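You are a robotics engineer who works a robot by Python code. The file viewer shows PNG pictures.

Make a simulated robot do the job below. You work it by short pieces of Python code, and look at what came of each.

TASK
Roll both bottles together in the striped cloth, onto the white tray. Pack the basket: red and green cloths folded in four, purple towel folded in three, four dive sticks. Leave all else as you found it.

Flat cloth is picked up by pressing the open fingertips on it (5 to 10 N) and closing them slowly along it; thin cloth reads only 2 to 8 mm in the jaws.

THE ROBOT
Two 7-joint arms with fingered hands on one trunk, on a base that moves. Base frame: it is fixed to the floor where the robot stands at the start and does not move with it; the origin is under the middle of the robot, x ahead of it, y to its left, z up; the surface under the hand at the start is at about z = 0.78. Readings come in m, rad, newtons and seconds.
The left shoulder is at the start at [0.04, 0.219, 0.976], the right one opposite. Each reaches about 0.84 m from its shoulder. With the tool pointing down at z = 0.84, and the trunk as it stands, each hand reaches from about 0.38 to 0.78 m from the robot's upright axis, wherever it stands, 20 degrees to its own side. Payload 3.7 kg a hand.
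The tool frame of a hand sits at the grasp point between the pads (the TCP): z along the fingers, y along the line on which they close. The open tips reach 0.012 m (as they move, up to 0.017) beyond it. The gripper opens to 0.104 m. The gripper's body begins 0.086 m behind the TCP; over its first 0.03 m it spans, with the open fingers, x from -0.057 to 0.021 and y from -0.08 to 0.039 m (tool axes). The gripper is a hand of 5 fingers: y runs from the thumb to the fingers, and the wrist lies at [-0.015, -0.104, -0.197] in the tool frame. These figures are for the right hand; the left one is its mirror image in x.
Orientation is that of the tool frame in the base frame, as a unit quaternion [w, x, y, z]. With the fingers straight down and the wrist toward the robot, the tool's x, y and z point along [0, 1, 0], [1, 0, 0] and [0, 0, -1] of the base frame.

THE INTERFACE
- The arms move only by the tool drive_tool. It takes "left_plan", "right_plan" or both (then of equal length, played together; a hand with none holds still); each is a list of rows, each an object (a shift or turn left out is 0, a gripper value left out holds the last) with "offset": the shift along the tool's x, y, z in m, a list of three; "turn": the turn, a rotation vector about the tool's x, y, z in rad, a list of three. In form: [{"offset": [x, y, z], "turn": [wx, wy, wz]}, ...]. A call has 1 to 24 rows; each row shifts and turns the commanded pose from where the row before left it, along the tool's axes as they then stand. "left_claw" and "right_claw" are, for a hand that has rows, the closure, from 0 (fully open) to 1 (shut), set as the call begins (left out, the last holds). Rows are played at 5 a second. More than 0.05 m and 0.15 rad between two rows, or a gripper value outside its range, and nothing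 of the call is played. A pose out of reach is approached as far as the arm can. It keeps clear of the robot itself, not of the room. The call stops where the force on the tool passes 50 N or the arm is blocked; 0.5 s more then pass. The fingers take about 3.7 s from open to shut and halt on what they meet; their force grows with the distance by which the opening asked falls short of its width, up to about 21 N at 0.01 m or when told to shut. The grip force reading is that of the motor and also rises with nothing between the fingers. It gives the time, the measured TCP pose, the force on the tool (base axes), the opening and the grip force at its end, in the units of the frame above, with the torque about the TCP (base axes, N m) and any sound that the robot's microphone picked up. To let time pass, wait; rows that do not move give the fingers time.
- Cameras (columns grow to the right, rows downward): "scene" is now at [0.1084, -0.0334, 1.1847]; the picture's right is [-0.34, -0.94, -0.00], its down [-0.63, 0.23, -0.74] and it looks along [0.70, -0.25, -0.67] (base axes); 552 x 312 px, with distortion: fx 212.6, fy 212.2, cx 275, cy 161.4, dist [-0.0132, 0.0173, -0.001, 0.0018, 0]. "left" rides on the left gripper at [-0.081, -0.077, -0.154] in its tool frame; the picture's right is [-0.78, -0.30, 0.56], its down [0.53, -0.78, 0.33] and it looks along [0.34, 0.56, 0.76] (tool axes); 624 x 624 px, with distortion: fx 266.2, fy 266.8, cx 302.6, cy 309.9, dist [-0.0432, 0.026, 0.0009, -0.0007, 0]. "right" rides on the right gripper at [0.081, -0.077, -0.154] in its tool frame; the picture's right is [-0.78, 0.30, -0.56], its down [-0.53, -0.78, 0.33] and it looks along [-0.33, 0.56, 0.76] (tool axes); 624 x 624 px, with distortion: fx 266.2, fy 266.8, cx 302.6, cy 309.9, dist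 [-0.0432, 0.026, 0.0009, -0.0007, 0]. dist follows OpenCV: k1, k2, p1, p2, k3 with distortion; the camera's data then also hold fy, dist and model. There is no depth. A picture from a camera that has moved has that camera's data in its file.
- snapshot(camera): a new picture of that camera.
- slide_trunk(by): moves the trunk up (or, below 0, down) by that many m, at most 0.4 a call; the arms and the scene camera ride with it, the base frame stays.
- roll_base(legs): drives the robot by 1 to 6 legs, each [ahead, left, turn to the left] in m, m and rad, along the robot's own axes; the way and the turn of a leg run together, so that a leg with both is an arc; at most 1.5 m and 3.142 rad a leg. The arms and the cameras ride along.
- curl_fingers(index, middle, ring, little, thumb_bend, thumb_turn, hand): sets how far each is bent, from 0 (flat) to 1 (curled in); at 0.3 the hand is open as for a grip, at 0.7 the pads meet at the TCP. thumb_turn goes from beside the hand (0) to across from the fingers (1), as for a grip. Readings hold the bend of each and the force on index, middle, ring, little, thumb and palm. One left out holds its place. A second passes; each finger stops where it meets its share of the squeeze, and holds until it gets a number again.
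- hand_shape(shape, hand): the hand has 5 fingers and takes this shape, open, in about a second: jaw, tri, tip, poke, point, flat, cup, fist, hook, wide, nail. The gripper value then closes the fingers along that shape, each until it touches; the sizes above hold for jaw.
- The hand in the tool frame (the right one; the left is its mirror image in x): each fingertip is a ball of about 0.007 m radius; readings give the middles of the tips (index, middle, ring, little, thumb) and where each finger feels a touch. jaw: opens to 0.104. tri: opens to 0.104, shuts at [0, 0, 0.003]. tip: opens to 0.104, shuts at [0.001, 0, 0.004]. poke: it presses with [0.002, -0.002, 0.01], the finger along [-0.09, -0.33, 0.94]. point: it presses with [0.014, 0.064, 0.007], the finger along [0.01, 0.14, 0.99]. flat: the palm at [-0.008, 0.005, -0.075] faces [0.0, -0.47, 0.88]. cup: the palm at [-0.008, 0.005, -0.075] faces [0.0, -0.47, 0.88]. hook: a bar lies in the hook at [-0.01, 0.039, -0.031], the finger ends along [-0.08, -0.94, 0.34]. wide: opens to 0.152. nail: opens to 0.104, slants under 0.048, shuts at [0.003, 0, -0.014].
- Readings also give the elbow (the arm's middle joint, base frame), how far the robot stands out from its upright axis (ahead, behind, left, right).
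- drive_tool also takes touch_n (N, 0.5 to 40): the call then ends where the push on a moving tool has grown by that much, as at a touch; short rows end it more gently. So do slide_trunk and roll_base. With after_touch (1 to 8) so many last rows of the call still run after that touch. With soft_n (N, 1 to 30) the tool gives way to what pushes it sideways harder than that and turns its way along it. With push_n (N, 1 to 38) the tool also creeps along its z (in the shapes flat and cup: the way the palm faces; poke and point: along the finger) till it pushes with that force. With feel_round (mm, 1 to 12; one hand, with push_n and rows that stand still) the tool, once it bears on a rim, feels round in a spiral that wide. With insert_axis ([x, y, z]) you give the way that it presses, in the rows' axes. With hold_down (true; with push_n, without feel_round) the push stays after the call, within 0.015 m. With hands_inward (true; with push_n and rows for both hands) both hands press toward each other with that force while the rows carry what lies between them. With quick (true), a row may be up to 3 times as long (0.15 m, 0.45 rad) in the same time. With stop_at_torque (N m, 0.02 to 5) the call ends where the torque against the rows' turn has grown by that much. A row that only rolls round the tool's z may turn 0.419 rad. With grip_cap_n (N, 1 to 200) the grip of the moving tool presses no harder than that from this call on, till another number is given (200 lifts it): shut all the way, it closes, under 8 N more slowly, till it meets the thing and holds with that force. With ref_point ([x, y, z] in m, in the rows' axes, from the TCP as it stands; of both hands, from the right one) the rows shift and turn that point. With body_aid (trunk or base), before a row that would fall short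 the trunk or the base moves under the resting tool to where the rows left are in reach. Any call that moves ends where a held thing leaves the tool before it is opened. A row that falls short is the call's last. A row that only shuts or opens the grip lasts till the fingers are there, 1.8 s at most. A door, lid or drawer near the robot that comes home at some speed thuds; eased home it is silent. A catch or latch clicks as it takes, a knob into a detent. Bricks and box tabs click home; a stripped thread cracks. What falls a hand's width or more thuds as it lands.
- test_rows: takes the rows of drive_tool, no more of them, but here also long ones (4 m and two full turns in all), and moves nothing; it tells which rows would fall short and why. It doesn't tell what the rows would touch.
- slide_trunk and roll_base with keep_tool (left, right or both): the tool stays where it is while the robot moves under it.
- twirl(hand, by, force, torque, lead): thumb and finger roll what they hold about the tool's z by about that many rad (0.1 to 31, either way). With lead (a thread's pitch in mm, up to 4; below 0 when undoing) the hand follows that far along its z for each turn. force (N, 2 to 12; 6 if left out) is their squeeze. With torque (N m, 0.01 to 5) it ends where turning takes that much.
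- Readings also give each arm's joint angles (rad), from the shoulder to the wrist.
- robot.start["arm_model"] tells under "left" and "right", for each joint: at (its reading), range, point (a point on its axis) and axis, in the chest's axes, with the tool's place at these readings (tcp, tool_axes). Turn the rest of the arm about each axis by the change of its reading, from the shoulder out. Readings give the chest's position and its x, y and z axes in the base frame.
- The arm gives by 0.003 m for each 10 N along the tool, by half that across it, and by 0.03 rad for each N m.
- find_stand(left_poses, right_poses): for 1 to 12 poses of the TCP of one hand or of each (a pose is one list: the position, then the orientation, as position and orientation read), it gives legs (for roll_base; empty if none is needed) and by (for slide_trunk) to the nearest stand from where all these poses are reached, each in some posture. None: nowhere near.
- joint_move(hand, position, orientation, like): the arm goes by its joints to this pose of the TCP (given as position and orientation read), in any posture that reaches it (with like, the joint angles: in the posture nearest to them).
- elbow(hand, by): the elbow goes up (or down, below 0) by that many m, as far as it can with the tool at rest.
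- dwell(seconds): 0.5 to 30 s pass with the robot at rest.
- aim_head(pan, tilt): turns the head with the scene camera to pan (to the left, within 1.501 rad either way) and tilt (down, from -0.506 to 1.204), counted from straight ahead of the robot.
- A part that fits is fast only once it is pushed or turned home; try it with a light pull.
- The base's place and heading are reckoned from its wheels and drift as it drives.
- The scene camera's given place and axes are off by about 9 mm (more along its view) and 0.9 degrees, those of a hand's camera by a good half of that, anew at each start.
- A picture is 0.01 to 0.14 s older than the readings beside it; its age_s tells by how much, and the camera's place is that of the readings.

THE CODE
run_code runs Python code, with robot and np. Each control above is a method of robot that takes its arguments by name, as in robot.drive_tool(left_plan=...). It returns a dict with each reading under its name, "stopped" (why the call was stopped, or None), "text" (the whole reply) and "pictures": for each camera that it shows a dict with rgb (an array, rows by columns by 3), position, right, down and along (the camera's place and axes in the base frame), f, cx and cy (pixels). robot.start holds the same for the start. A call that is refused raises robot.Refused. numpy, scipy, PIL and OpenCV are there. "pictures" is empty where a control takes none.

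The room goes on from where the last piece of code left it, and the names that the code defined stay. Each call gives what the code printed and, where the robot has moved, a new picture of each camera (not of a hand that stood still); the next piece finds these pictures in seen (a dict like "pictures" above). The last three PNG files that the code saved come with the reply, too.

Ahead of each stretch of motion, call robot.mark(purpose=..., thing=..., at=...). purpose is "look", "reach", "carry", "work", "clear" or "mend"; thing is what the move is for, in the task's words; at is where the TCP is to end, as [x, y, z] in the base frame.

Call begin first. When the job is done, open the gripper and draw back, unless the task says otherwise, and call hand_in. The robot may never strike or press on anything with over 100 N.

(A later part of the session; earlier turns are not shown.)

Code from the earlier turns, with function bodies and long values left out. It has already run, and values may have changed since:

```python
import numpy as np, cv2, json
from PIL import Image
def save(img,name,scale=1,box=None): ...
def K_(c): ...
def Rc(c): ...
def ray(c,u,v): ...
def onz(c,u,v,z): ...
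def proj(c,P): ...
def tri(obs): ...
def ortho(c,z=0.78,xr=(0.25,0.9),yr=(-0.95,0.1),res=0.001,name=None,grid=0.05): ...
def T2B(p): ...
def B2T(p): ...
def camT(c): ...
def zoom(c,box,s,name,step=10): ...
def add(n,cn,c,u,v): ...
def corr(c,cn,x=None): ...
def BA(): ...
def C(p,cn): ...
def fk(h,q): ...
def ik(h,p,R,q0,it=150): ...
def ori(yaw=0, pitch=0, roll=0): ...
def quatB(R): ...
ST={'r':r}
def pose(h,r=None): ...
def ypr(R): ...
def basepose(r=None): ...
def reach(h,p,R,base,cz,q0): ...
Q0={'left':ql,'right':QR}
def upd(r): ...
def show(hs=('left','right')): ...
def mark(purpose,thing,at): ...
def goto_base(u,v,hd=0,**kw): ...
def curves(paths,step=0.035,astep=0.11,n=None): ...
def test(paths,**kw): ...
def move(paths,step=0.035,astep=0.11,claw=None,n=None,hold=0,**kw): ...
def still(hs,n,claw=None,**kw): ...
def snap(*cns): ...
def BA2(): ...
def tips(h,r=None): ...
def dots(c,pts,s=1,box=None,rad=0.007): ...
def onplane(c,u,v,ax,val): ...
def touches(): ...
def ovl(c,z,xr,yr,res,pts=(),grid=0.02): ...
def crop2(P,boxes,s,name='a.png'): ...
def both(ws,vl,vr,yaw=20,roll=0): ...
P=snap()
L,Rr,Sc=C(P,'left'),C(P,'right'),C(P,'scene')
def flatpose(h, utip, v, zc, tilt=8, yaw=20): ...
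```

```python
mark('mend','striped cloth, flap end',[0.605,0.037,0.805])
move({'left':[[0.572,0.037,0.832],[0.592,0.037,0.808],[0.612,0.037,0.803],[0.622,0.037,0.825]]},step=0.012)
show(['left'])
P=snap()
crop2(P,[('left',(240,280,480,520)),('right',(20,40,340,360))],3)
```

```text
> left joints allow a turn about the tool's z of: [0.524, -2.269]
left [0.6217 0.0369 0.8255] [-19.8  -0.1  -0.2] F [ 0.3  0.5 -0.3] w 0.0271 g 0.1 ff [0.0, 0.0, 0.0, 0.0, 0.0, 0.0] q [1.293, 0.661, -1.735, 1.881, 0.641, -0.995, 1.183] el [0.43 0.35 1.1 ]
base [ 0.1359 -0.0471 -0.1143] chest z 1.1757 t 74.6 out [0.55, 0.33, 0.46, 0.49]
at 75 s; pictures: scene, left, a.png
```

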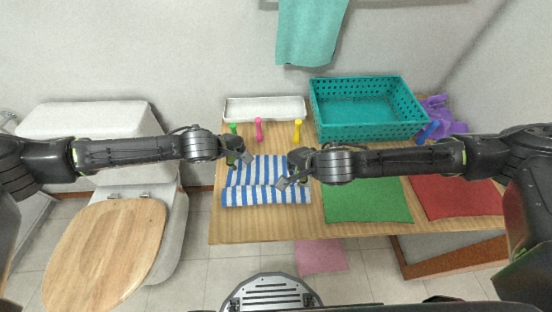

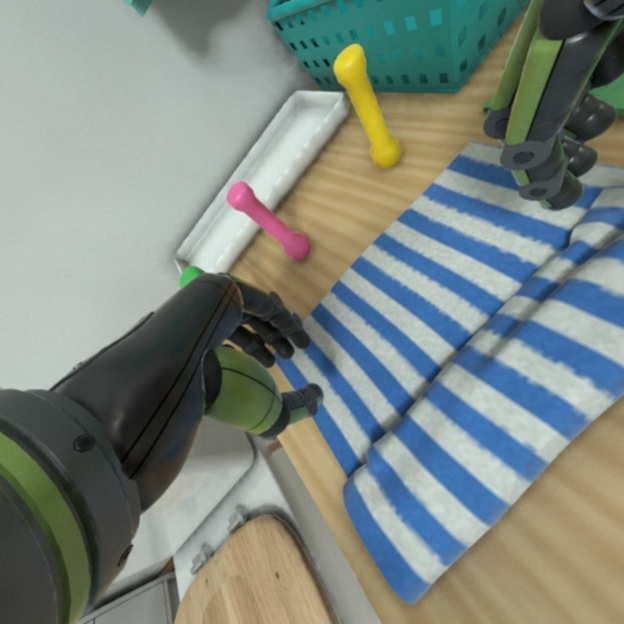

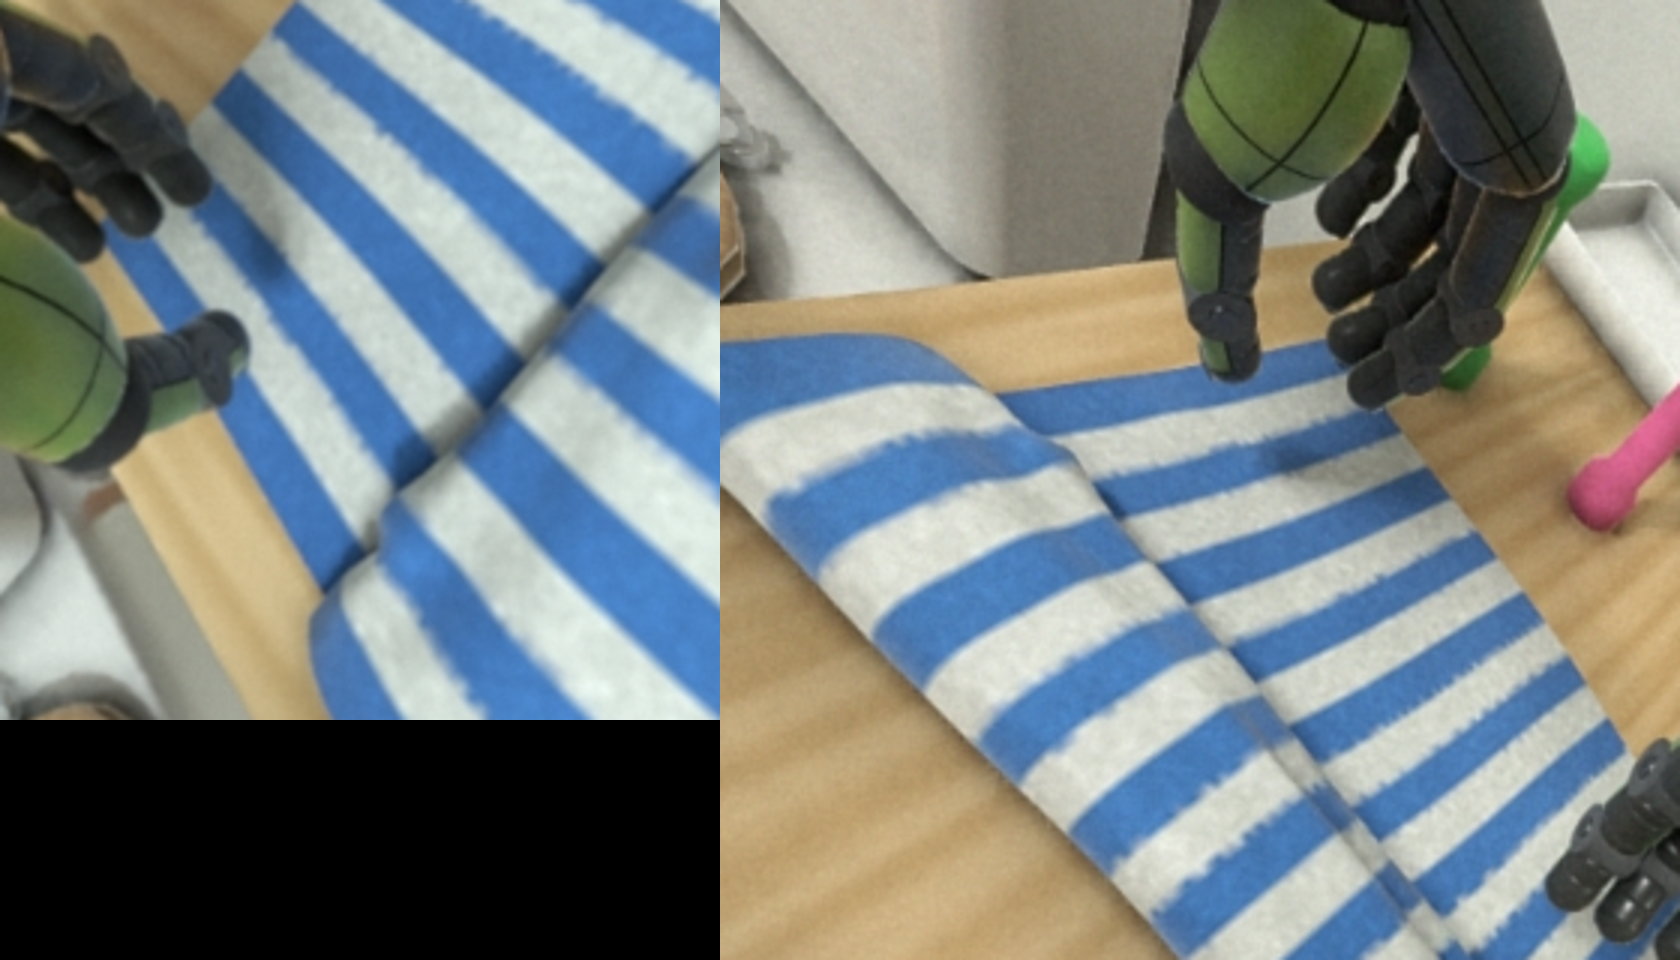

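```python
mark('work','bottles in the striped cloth',[0.526,-0.128,0.796])
RL,RR=ori(-18,4,-4),ori(18,4,4)
pa={'left':[([0.60,0.035,0.84],ori(-20,1,-2)),([0.53,0.032,0.838],RL),([0.527,0.032,0.805],RL)],
    'right':[([0.54,-0.132,0.845],ori(20,1,2)),([0.53,-0.128,0.838],RR),([0.527,-0.128,0.805],RR)]}
move({h:pa[h][:2] for h in pa},step=0.009,claw=0.27)
move({'left':[[0.527,0.032,0.797]],'right':[[0.527,-0.128,0.797]]},step=0.008,touch_n=3)
show()
P=snap()
crop2(P,[('left',(240,60,600,480)),('right',(20,60,380,480))],2)
```

```text
> left joints allow a turn about the tool's z of: [0.873, -1.745] | right joints allow a turn about the tool's z of: [1.745, -0.873]
  > left joints allow a turn about the tool's z of: [1.047, -1.745] | right joints allow a turn about the tool's z of: [1.745, -1.047]
left [0.5265 0.0313 0.7967] [-18.1   4.   -4.2] F [ 0.1  0.2 -0.2] w 0.0744 g 0.1 ff [0.0, 0.1, 0.0, 0.1, 0.1, 0.0] q [1.091, 0.764, -1.773, 2.171, 0.246, -1.1, 1.471] el [0.39 0.38 1.06]
right [ 0.5271 -0.1274  0.7975] [18.1  3.8  4.1] F [-0.4 -0.1  0.2] w 0.0761 g 0.0 ff [0.1, 0.0, 0.1, 0.0, 0.0, 0.0] q [1.087, 0.771, -1.765, 2.175, 0.255, -1.105, 1.463] el [ 0.39 -0.47  1.06]
base [ 0.1359 -0.0471 -0.1143] chest z 1.1756 t 79.7 out [0.47, 0.34, 0.49, 0.49]
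at 80 s; pictures: scene, right, left, a.png
```

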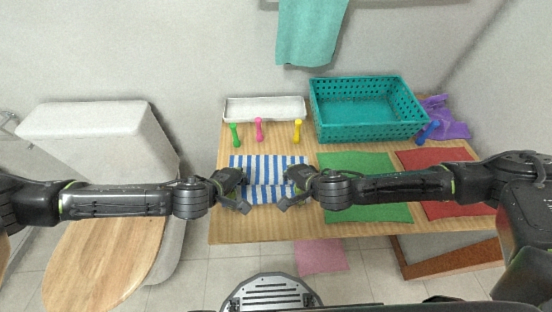

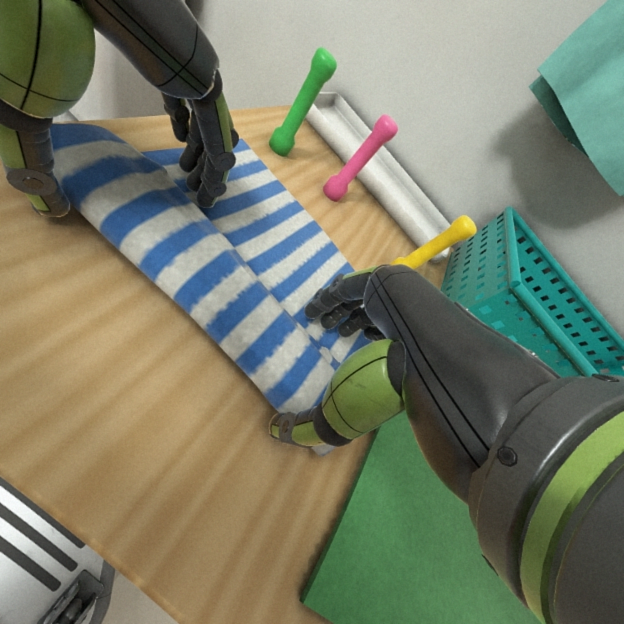

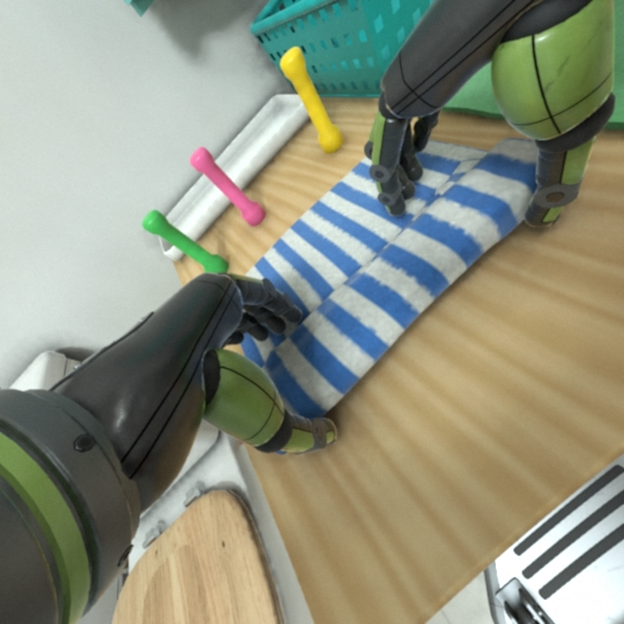

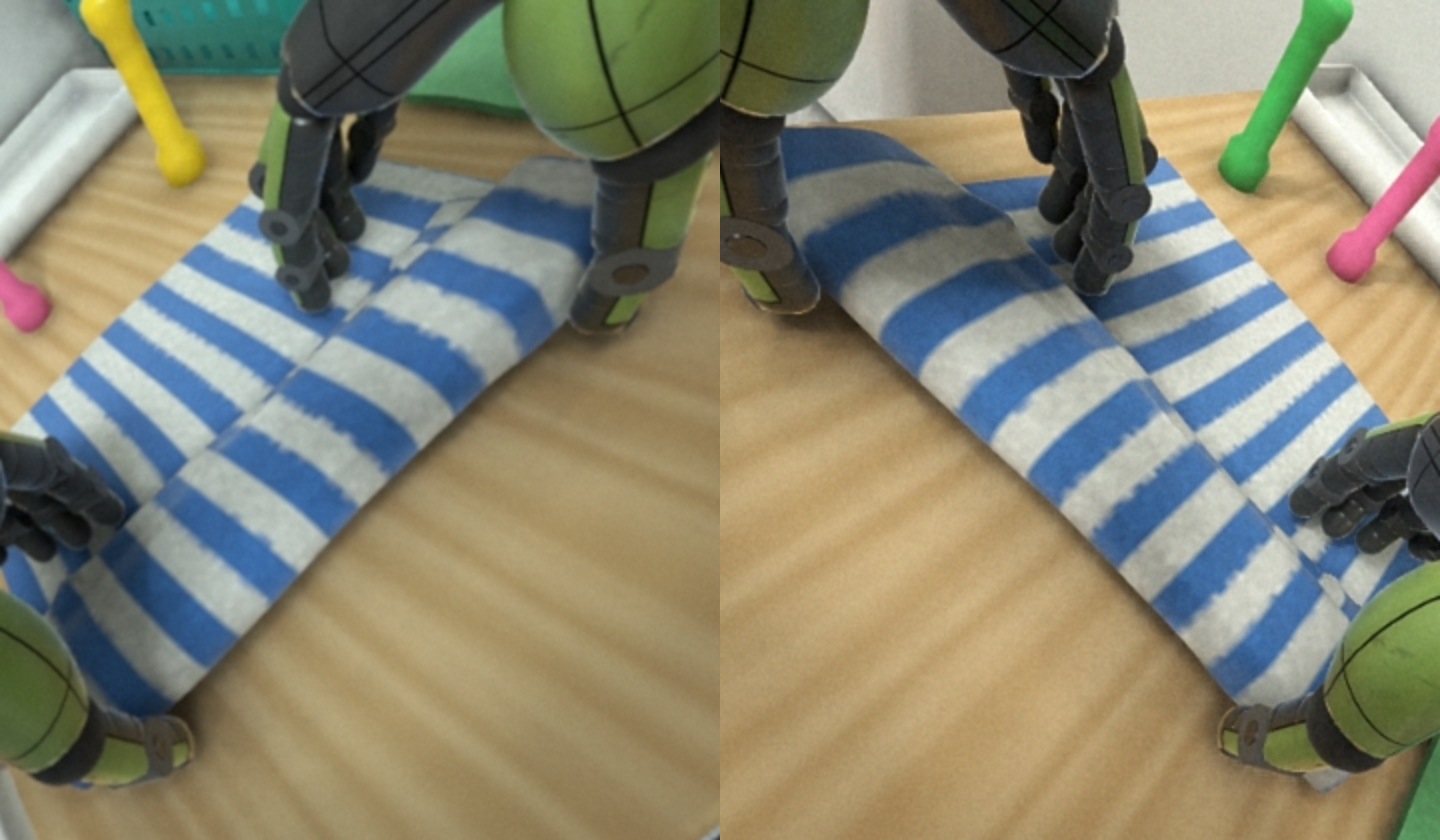

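```python
move({'left':[([0.518,0.032,0.7955],ori(-18,2,-4))],'right':[([0.518,-0.128,0.7955],ori(18,2,4))]},n=6,hold=4,claw=1,grip_cap_n=9)
show(); touches()
P=snap()
crop2(P,[('left',(240,60,600,480)),('right',(20,60,380,480))],2)
```

```text
> left joints allow a turn about the tool's z of: [1.047, -1.745] | right joints allow a turn about the tool's z of: [1.745, -1.047]
left [0.5185 0.0319 0.796 ] [-18.1   2.1  -3.8] F [ 0.5 -0.   0.5] w 0.0308 g 8.6 ff [0.0, 0.0, 0.1, 0.0, 0.1, 0.0] q [1.096, 0.757, -1.775, 2.183, 0.286, -1.129, 1.459] el [0.39 0.38 1.06]
right [ 0.5176 -0.1277  0.7957] [17.6  2.   4.2] F [0.4 0.5 1.6] w 0.0306 g 0.1 ff [0.1, 0.1, 0.1, 0.0, 0.1, 0.1] q [1.082, 0.77, -1.763, 2.189, 0.279, -1.129, 1.464] el [ 0.39 -0.47  1.06]
base [ 0.1359 -0.0471 -0.1143] chest z 1.1756 t 82.2 out [0.44, 0.34, 0.49, 0.49]
[]
at 82 s; pictures: scene, right, left, a.png
```

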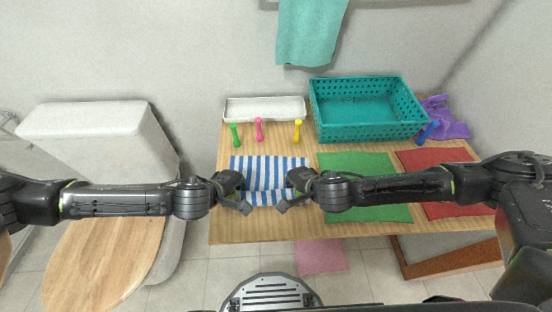

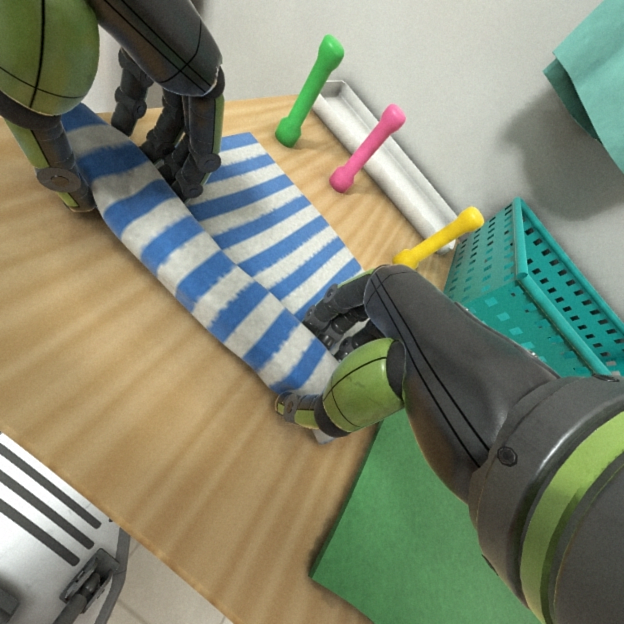

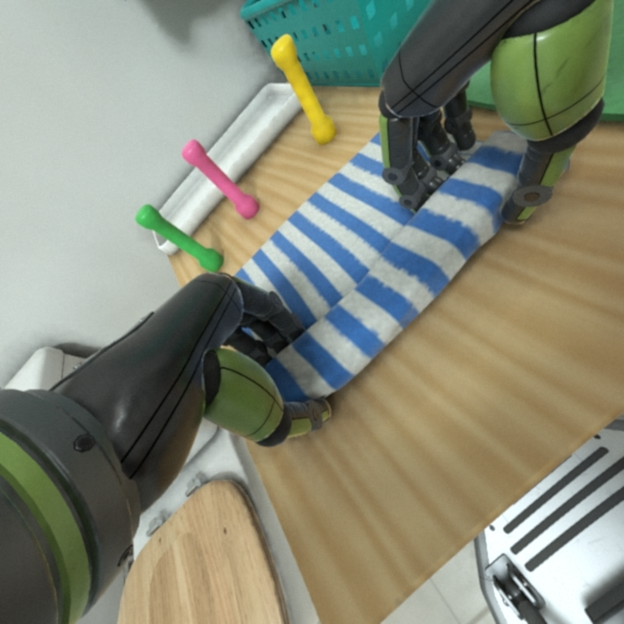

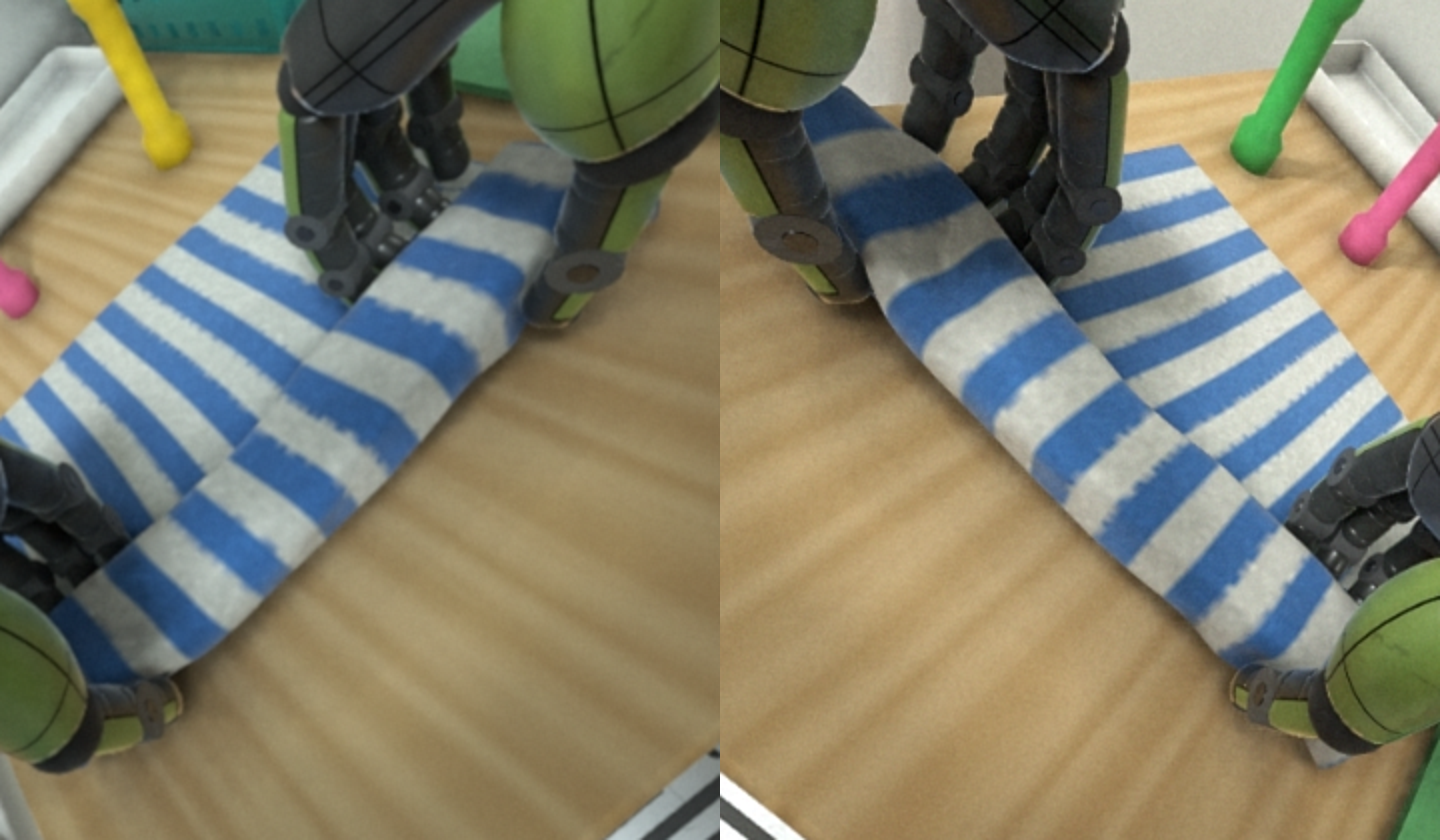

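```python
print(ST['r']['left_fingertips'],ST['r']['right_fingertips'])
still(['right'],3,claw=1,grip_cap_n=9)
show(); print(ST['r']['left_fingertips'],ST['r']['right_fingertips'])
```

```text
[[-0.0063, 0.0218, 0.0044], [0.0115, 0.018, 0.0052], [0.0268, 0.013, 0.0003], [0.0427, 0.0078, -0.0123], [-0.0011, -0.0316, 0.0032]] [[0.0065, 0.0243, 0.005], [-0.0106, 0.0184, 0.004], [-0.0283, 0.0121, 0.001], [-0.0428, 0.0138, -0.012], [0.0008, -0.0323, 0.0044]]
  > right joints allow a turn about the tool's z of: [1.745, -1.047]
left [0.5184 0.032  0.7957] [-18.    2.1  -3.8] F [ 0.5 -0.4  0.1] w 0.0277 g 9.5 ff [0.3, 0.0, 0.0, 0.1, 0.4, 0.1] q [1.096, 0.757, -1.775, 2.182, 0.284, -1.129, 1.459] el [0.39 0.38 1.06]
right [ 0.5172 -0.1278  0.7956] [17.6  2.   4.2] F [-0.7  1.2  1.5] w 0.0295 g 8.9 ff [0.2, 0.1, 0.0, 0.1, 0.3, 0.0] q [1.08, 0.77, -1.765, 2.189, 0.279, -1.131, 1.464] el [ 0.39 -0.47  1.06]
base [ 0.1359 -0.0471 -0.1143] chest z 1.1756 t 83.5 out [0.44, 0.34, 0.49, 0.49]
[[-0.0059, 0.0212, 0.0051], [0.0115, 0.018, 0.0052], [0.0288, 0.0149, 0.0008], [0.0431, 0.0131, -0.0121], [0.0003, -0.031, 0.0036]] [[0.0053, 0.0217, 0.0039], [-0.011, 0.0188, 0.0047], [-0.0278, 0.0129, 0.0003], [-0.0428, 0.0152, -0.0121], [0.0005, -0.0309, 0.0037]]
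at 84 s; pictures: scene, left
```

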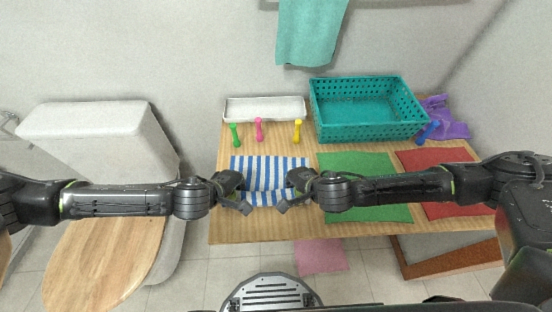

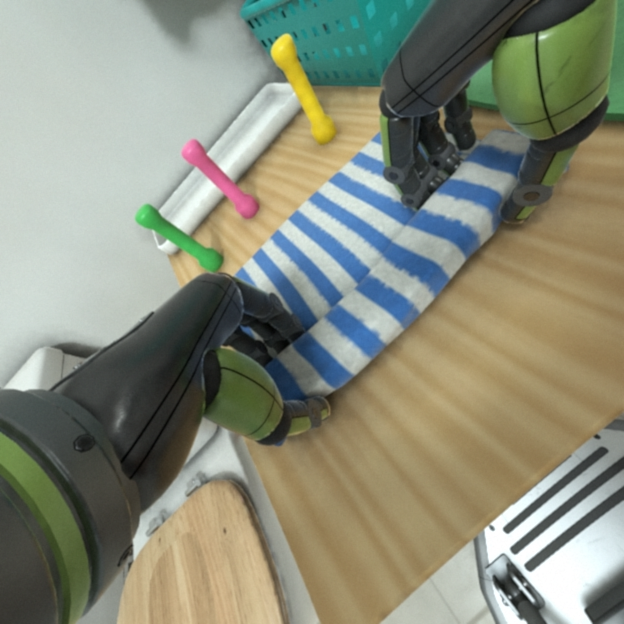

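```python
for back in (0.0,0.06,0.1):
    pa={h:[(pose(h)[0]+[0,0,0.04],pose(h)[1]),flatpose(h,0.46+back,v,0.83),flatpose(h,0.46+back,v,0.812),flatpose(h,0.66+back,v,0.812)] for h,v in (('left',0.018),('right',-0.114))}
    print(back); test(pa)
```

```text
0.0
15 rows: every row is in reach
left fingertips at the last pose, as now bent (base frame): [[0.585, -0.084, 0.766], [0.591, -0.068, 0.765], [0.595, -0.051, 0.767], [0.598, -0.035, 0.779], [0.546, -0.054, 0.749]]
right fingertips at the last pose, as now bent (base frame): [[0.559, -0.228, 0.768], [0.559, -0.244, 0.765], [0.555, -0.262, 0.768], [0.556, -0.277, 0.78], [0.511, -0.24, 0.75]]
0.06
14 rows: every row is in reach
left fingertips at the last pose, as now bent (base frame): [[0.644, -0.095, 0.766], [0.65, -0.079, 0.765], [0.654, -0.062, 0.768], [0.657, -0.046, 0.78], [0.604, -0.065, 0.749]]
right fingertips at the last pose, as now bent (base frame): [[0.619, -0.239, 0.768], [0.618, -0.255, 0.766], [0.614, -0.273, 0.769], [0.615, -0.288, 0.781], [0.57, -0.251, 0.751]]
0.1
14 rows: every row is in reach
left fingertips at the last pose, as now bent (base frame): [[0.683, -0.102, 0.766], [0.689, -0.086, 0.765], [0.694, -0.069, 0.768], [0.697, -0.053, 0.78], [0.644, -0.072, 0.75]]
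right fingertips at the last pose, as now bent (base frame): [[0.658, -0.246, 0.768], [0.657, -0.262, 0.766], [0.654, -0.28, 0.769], [0.654, -0.295, 0.781], [0.609, -0.258, 0.751]]
at 84 s; pictures: scene
```

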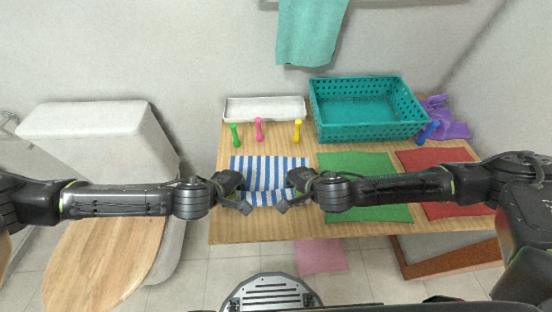

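```python
mark('work','bottles in the striped cloth',[0.455,-0.128,0.797])
move({'left':[[0.50,0.032,0.798],[0.455,0.032,0.7965]],'right':[[0.50,-0.128,0.798],[0.455,-0.128,0.7965]]},step=0.012)
still(['left','right'],1,claw=0.47)
move({'left':[[0.457,0.034,0.825],([0.46,0.05,0.85],ori(-20,8,0))],'right':[[0.457,-0.13,0.825],([0.46,-0.146,0.85],ori(20,8,0))]},step=0.015)
P=snap()
Image.fromarray(np.vstack([ovl(C(P,h),0.80,(0.40,0.66),(-0.22,0.12),0.0004) for h in ('left','right')])).save('b.png')
show()
```

```text
> left joints allow a turn about the tool's z of: [1.222, -1.396] | right joints allow a turn about the tool's z of: [0.873, -1.222]
  > left joints allow a turn about the tool's z of: [1.222, -1.396] | right joints allow a turn about the tool's z of: [0.873, -1.222]
  > left joints allow a turn about the tool's z of: [1.222, -0.698] | right joints allow a turn about the tool's z of: [0.698, -1.222]
left [0.46   0.05   0.8497] [-19.7   7.9   0.2] F [ 0.   0.4 -0.1] w 0.0548 g 0.1 ff [0.1, 0.0, 0.1, 0.0, 0.1, 0.0] q [1.08, 0.85, -1.808, 2.51, 0.103, -1.388, 1.487] el [0.37 0.4  1.07]
right [ 0.4607 -0.1456  0.8487] [19.9  7.9  0.3] F [-0.1  0.2 -0.1] w 0.0557 g 0.1 ff [0.0, 0.0, 0.1, 0.0, 0.0, 0.1] q [1.086, 0.862, -1.819, 2.508, 0.098, -1.368, 1.494] el [ 0.37 -0.49  1.07]
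base [ 0.1359 -0.0471 -0.1143] chest z 1.1755 t 88.0 out [0.39, 0.34, 0.51, 0.52]
at 88 s; pictures: scene, right, left, b.png
```

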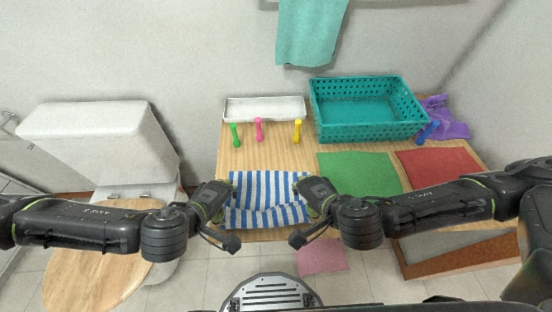

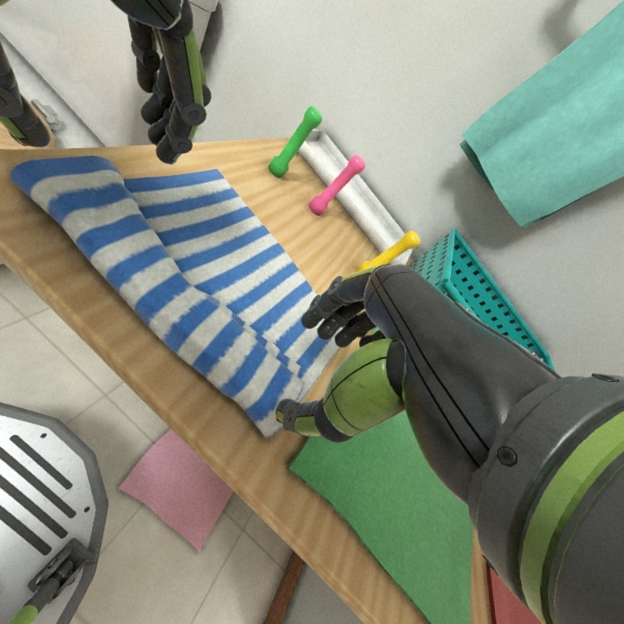

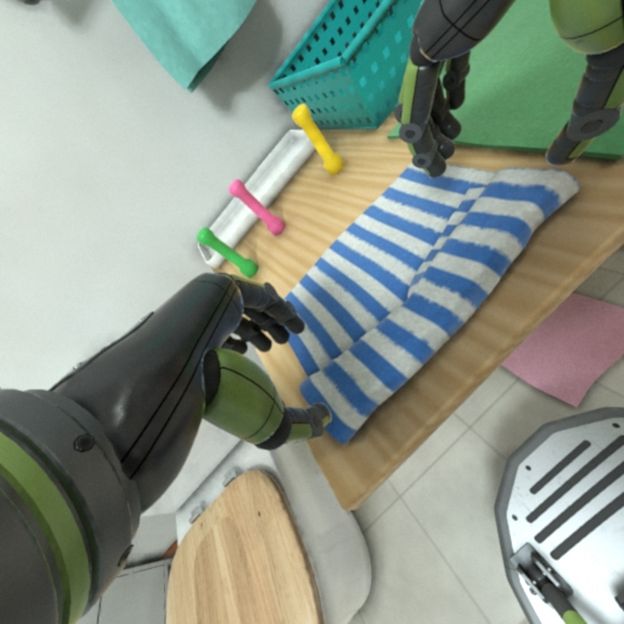

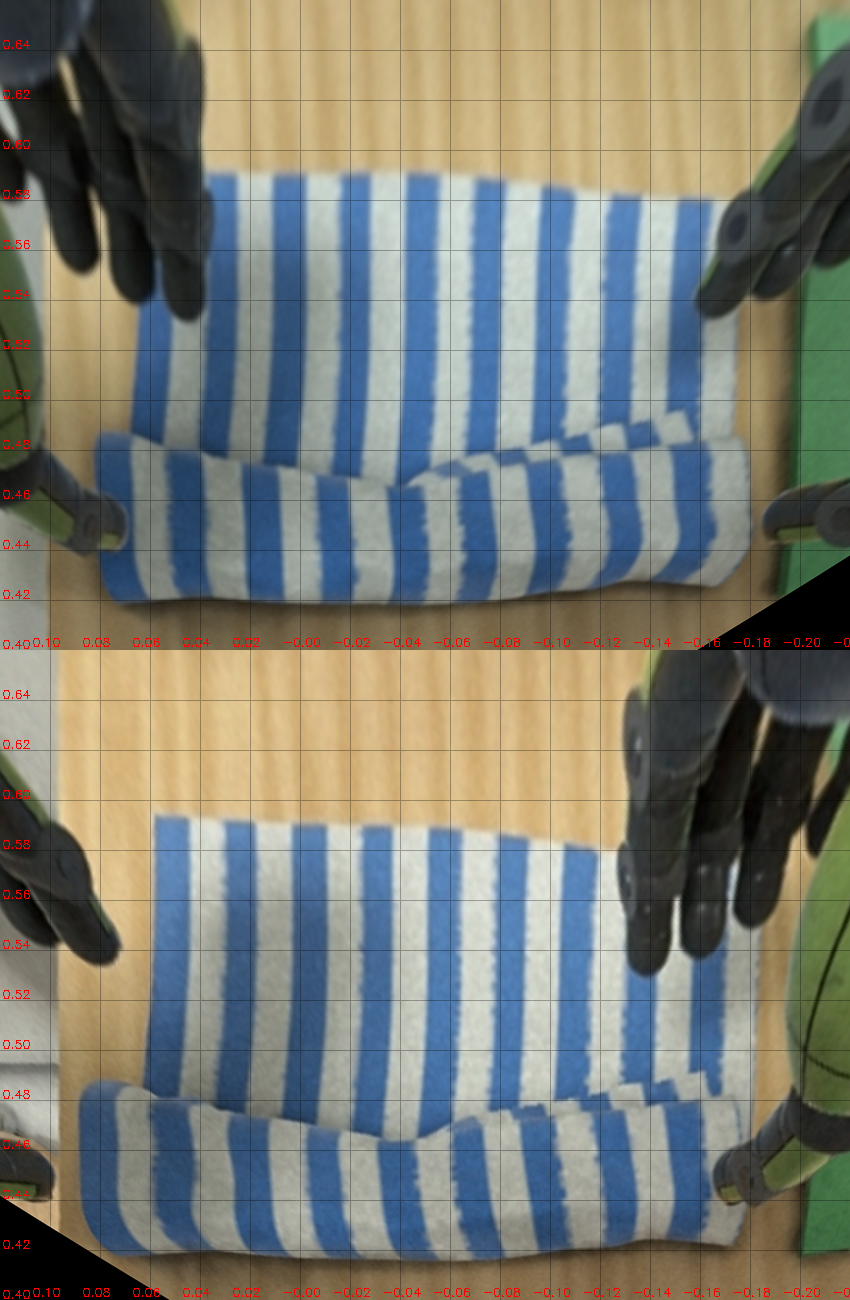

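```python
mark('reach','bottles in the striped cloth',[0.37,-0.14,0.78])
upd(robot.hand_shape(shape='flat',hand='left')); upd(robot.hand_shape(shape='flat',hand='right'))
print(ST['r']['left_fingertips'],ST['r']['right_fingertips'],ST['r']['right_bend'])
n=np.array([0,-0.47,0.88]);a=np.array([0,0.88,0.47])
for t in ST['r']['right_fingertips']:
    d=np.array(t)-[-0.008,0.005,-0.075]; print(t[0],round(d@a,3),round(d@n,3))
```

```text
[[-0.0116, 0.0971, -0.0253], [0.0106, 0.1058, -0.0189], [0.0331, 0.0976, -0.0247], [0.0549, 0.0754, -0.0361], [-0.0407, 0.0557, -0.0473]] [[0.0119, 0.0924, -0.0195], [-0.0115, 0.0999, -0.0131], [-0.0321, 0.0923, -0.0184], [-0.0534, 0.0726, -0.0322], [0.0461, 0.0524, -0.046]] [0.04, 0.05, 0.06, 0.07, 0.33, 0.1]
0.0119 0.103 0.008
-0.0115 0.113 0.01
-0.0321 0.103 0.009
-0.0534 0.08 0.006
0.0461 0.055 0.003
at 90 s; pictures: scene, right, left
```

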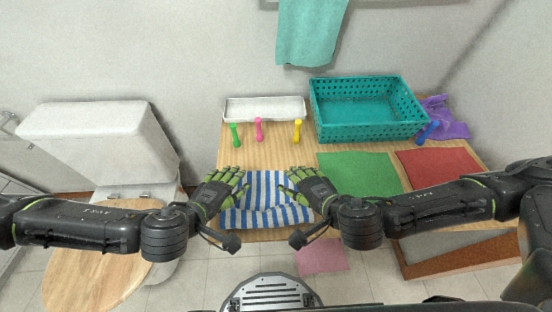

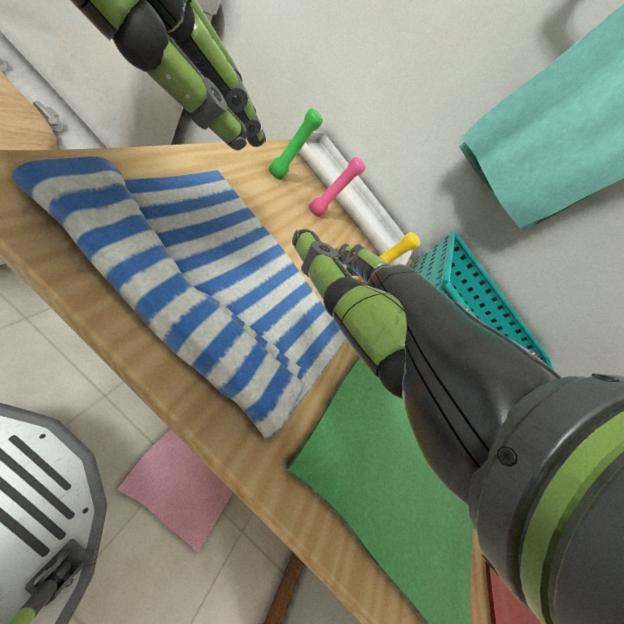

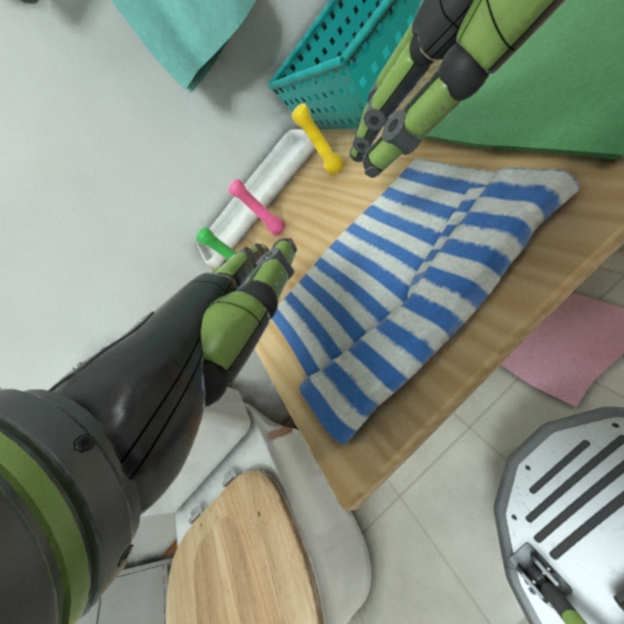

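```python
def flatpose(h,utip,v,zc,tilt=3,yaw=17):
    s=1 if h=='right' else -1
    R=ori(s*yaw,28-tilt,0); tip=np.array([-0.011*s,0.102,-0.012])
    return np.array([utip,v,zc])-R@tip,R
VV={'left':0.012,'right':-0.109}
pa={h:[flatpose(h,0.50,v*1+ (0.01 if h=='left' else -0.01),0.865,tilt=10),flatpose(h,0.468,v,0.835),flatpose(h,0.466,v,0.820)] for h,v in VV.items()}
test(pa)
move(pa,step=0.018,astep=0.07)
still(['left','right'],5,push_n=4)
show(); print(tips('left'),tips('right'))
P=snap()
crop2(P,[('left',(200,100,600,480)),('right',(20,100,420,480))],2)
```

```text
5 rows: left hand would fall short: row 1, 2 (row 1: joint 4 at its end (1 is at the shoulder); short by 0.017 m and 0.052 rad; another posture of the arm reaches the last pose; with body_aid the robot looks for a place from which the rows are in reach)
right hand would fall short: row 1, 2, 3 (row 1: joint 4 at its end (1 is at the shoulder); short by 0.019 m and 0.052 rad; another posture of the arm reaches the last pose; with body_aid the robot looks for a place from which the rows are in reach)
left fingertips at the last pose, as now bent (base frame): [[0.44, -0.089, 0.83], [0.461, -0.074, 0.828], [0.463, -0.05, 0.829], [0.45, -0.019, 0.83], [0.386, -0.093, 0.832]]
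right fingertips at the last
  > left hand out of reach, approached as far as the arm can: row 1 (row 1: joint 4 at its end (1 is at the shoulder); short by 0.01 m and 0.017 rad) | right hand out of reach, approached as far as the arm can: row 1 (row 1: joint 4 at its end (1 is at the shoulder); short by 0.011 m and 0.035 rad) | left joints allow a turn about the tool's z of: [1.222, -0.698] | right joints allow a turn about the tool's z of: [0.698, -1.222]
  > left joints allow a turn about the tool's z of: [1.222, -0.698] | right joints allow a turn about the tool's z of: [0.698, -1.222]
left [0.4566 0.0507 0.8416] [-19.7   7.9   0.2] F [ 0.3  0.5 -0.1] w 0.0 g 0.0 ff [0.0, 0.1, 0.0, 0.0, 0.0, 0.1] q [1.052, 0.85, -1.822, 2.499, 0.065, -1.381, 1.492] el [0.37 0.4  1.06]
right [ 0.4575 -0.1468  0.8401] [20.2  8.1  0.1] F [-0.3 -0.1 -0.3] w 0.0 g 0.1 ff [0.0, 0.1, 0.0, 0.0, 0.0, 0.1] q [1.058, 0.867, -1.834, 2.499, 0.054, -1.354, 1.496] el [ 0.37 -0.5   1.06]
base [ 0.1359 -0.0471 -0.1143] chest z 1.1755 t 91.8 out [0.44, 0.34, 0.51, 0.52]
[[ 0.5385  0.0086  0.8786]
 [ 0.5563  0.0262  0.8749]
 [ 0.5555  0.0504  0.8796]
 [ 0.5406  0.0788  0.8879]
 [ 0.4887 -0.0042  0.896 ]] [[ 0.5391 -0.104   0.8776]
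 [ 0.5574 -0.1221  0.8746]
 [ 0.5568 -0.145   0.8775]
 [ 0.5427 -0.1744  0.886 ]
 [ 0.4893 -0.0924  0.8952]]
at 92 s; pictures: scene, right, left, a.png
```

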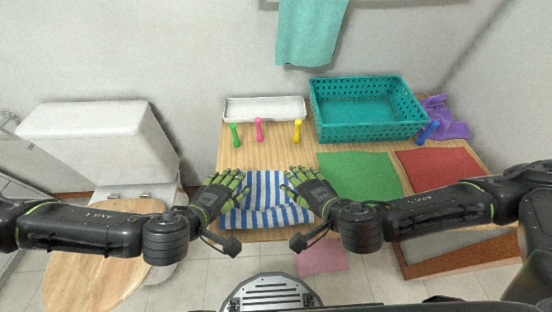

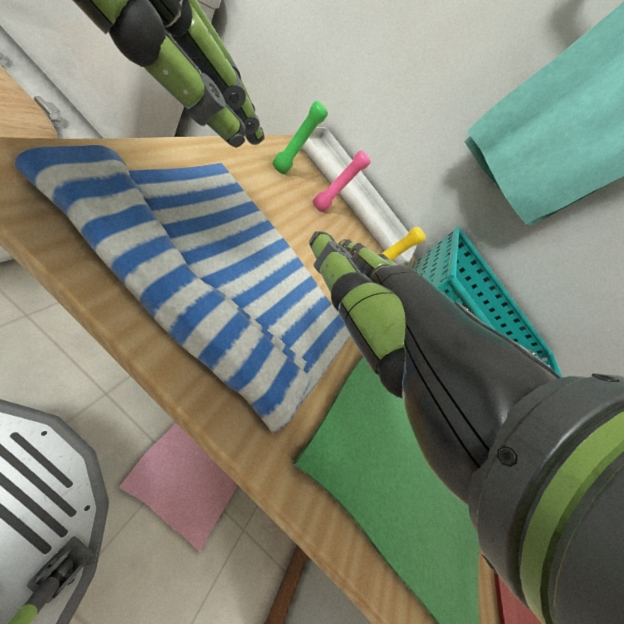

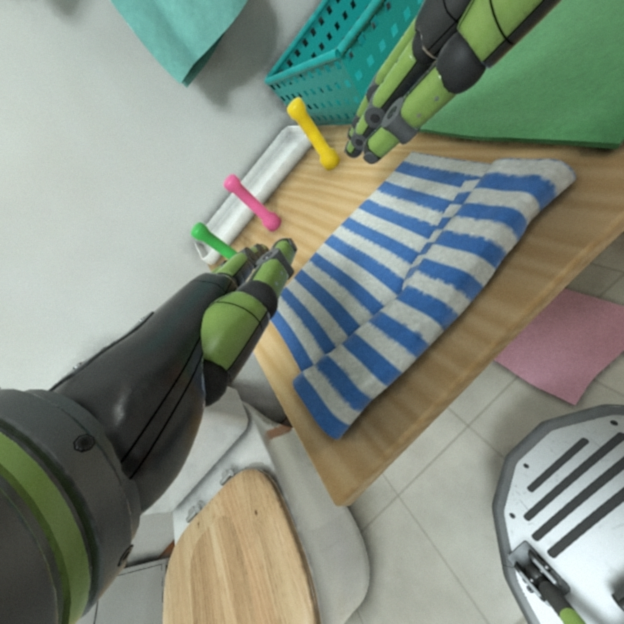

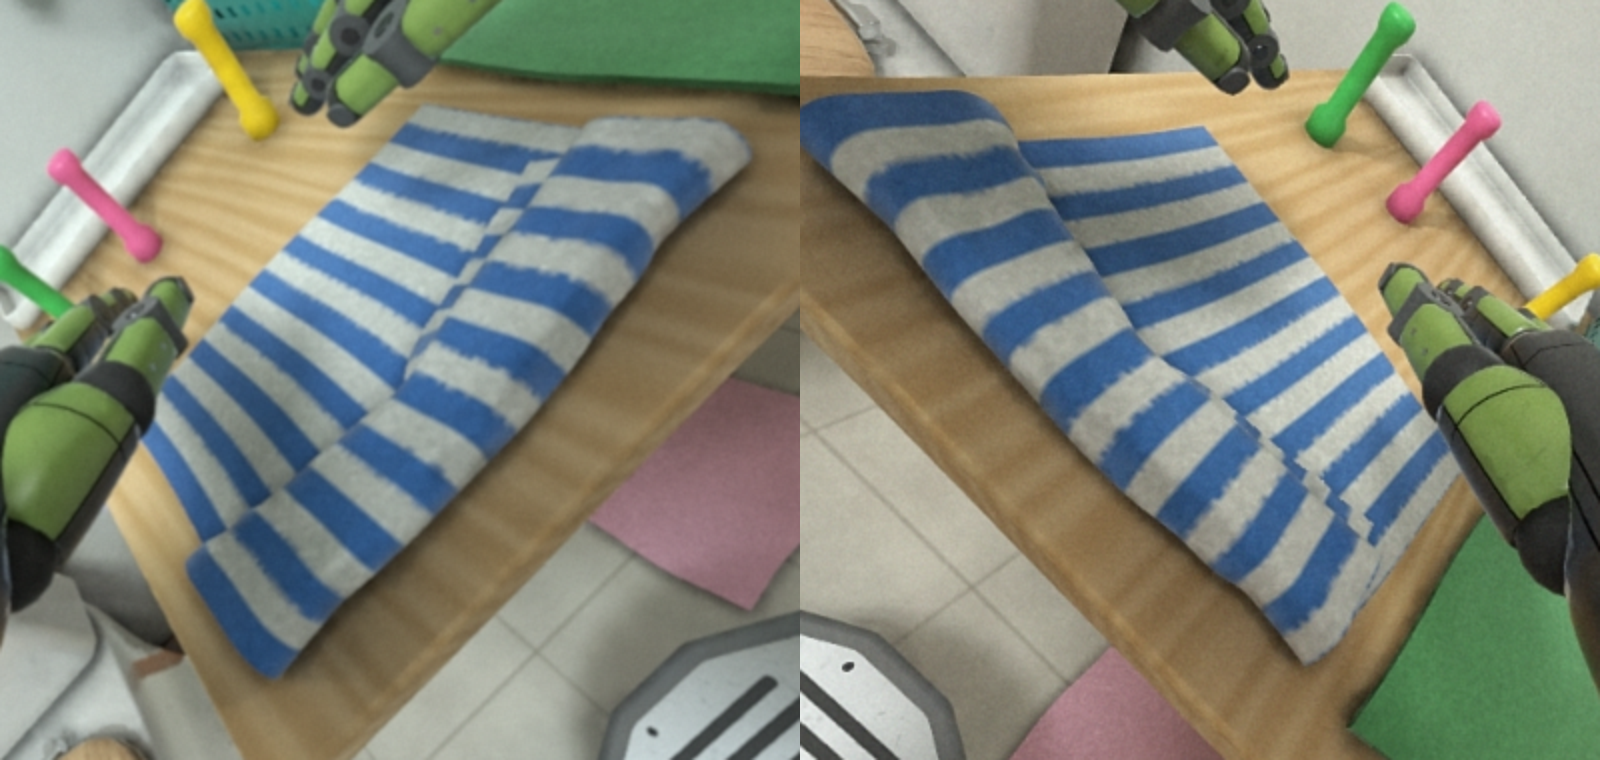

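```python
def test(paths,**kw):
    cv=curves(paths,**kw); a={h+'_plan':cv[h][0][:24] for h in cv}
    t=robot.test_rows(**a)['text']; ok=t.startswith('every row')
    if not ok: print('TEST:',' | '.join(l for l in t.split('\n') if 'fingertips' not in l)[:700])
    return ok
def upd(r):
    if 'left_position' in r: ST['r']=r
    if r.get('stopped'): print('STOPPED:',r['stopped'][:110])
    extra=[l for l in r['text'].split('\n') if not any(l.startswith(k) for k in ('clock','left_','right_','trunk travel','robot x','stands out','chest','head pan','stopped')) and 'joints allow' not in l]
    if extra: print('  >',' | '.join(extra)[:500])
    if 'out of reach' in r['text']: raise RuntimeError('out of reach')
    return r
def go(paths,step=0.035,astep=0.11,n=None,**kw):
    if not test(paths,step=step,astep=astep,n=n): raise RuntimeError('test failed, nothing moved')
    return move(paths,step=step,astep=astep,n=n,**kw)
pa={h:[flatpose(h,0.54,v+(0.005 if h=='left' else -0.005),0.848,tilt=11),flatpose(h,0.495,v,0.830,tilt=5),flatpose(h,0.466,v,0.822)] for h,v in VV.items()}
go(pa,step=0.018,astep=0.07)
still(['left','right'],6,push_n=4)
show(); print(tips('left'),tips('right'))
P=snap()
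crop2(P,[('left',(200,100,600,480)),('right',(20,100,420,480))],2)
```

```text
left [0.3793 0.0265 0.7566] [-16.9  25.2  -0.2] F [ 0.2  0.4 -0.4] w 0.0 g 0.0 ff [0.0, 0.1, 0.1, 0.0, 0.0, 0.1] q [0.579, 0.7, -2.075, 2.257, -0.859, -1.539, 1.744] el [0.31 0.36 0.96]
right [ 0.3799 -0.1244  0.7581] [16.8 24.9 -0. ] F [-0.   0.2 -0.1] w 0.0 g 0.1 ff [0.0, 0.0, 0.0, 0.1, 0.0, 0.0] q [0.599, 0.705, -2.091, 2.269, -0.846, -1.552, 1.751] el [ 0.31 -0.46  0.96]
base [ 0.1359 -0.0471 -0.1143] chest z 1.1759 t 96.5 out [0.34, 0.34, 0.48, 0.48]
[[ 0.4487 -0.007   0.8191]
 [ 0.4663  0.0113  0.8187]
 [ 0.4634  0.0357  0.8204]
 [ 0.4459  0.0638  0.8212]
 [ 0.3964 -0.0211  0.8232]] [[ 0.4497 -0.0907  0.8204]
 [ 0.4673 -0.1097  0.8207]
 [ 0.4648 -0.1327  0.8211]
 [ 0.4477 -0.1616  0.8225]
 [ 0.3976 -0.077   0.8249]]
at 96 s; pictures: scene, right, left, a.png
```

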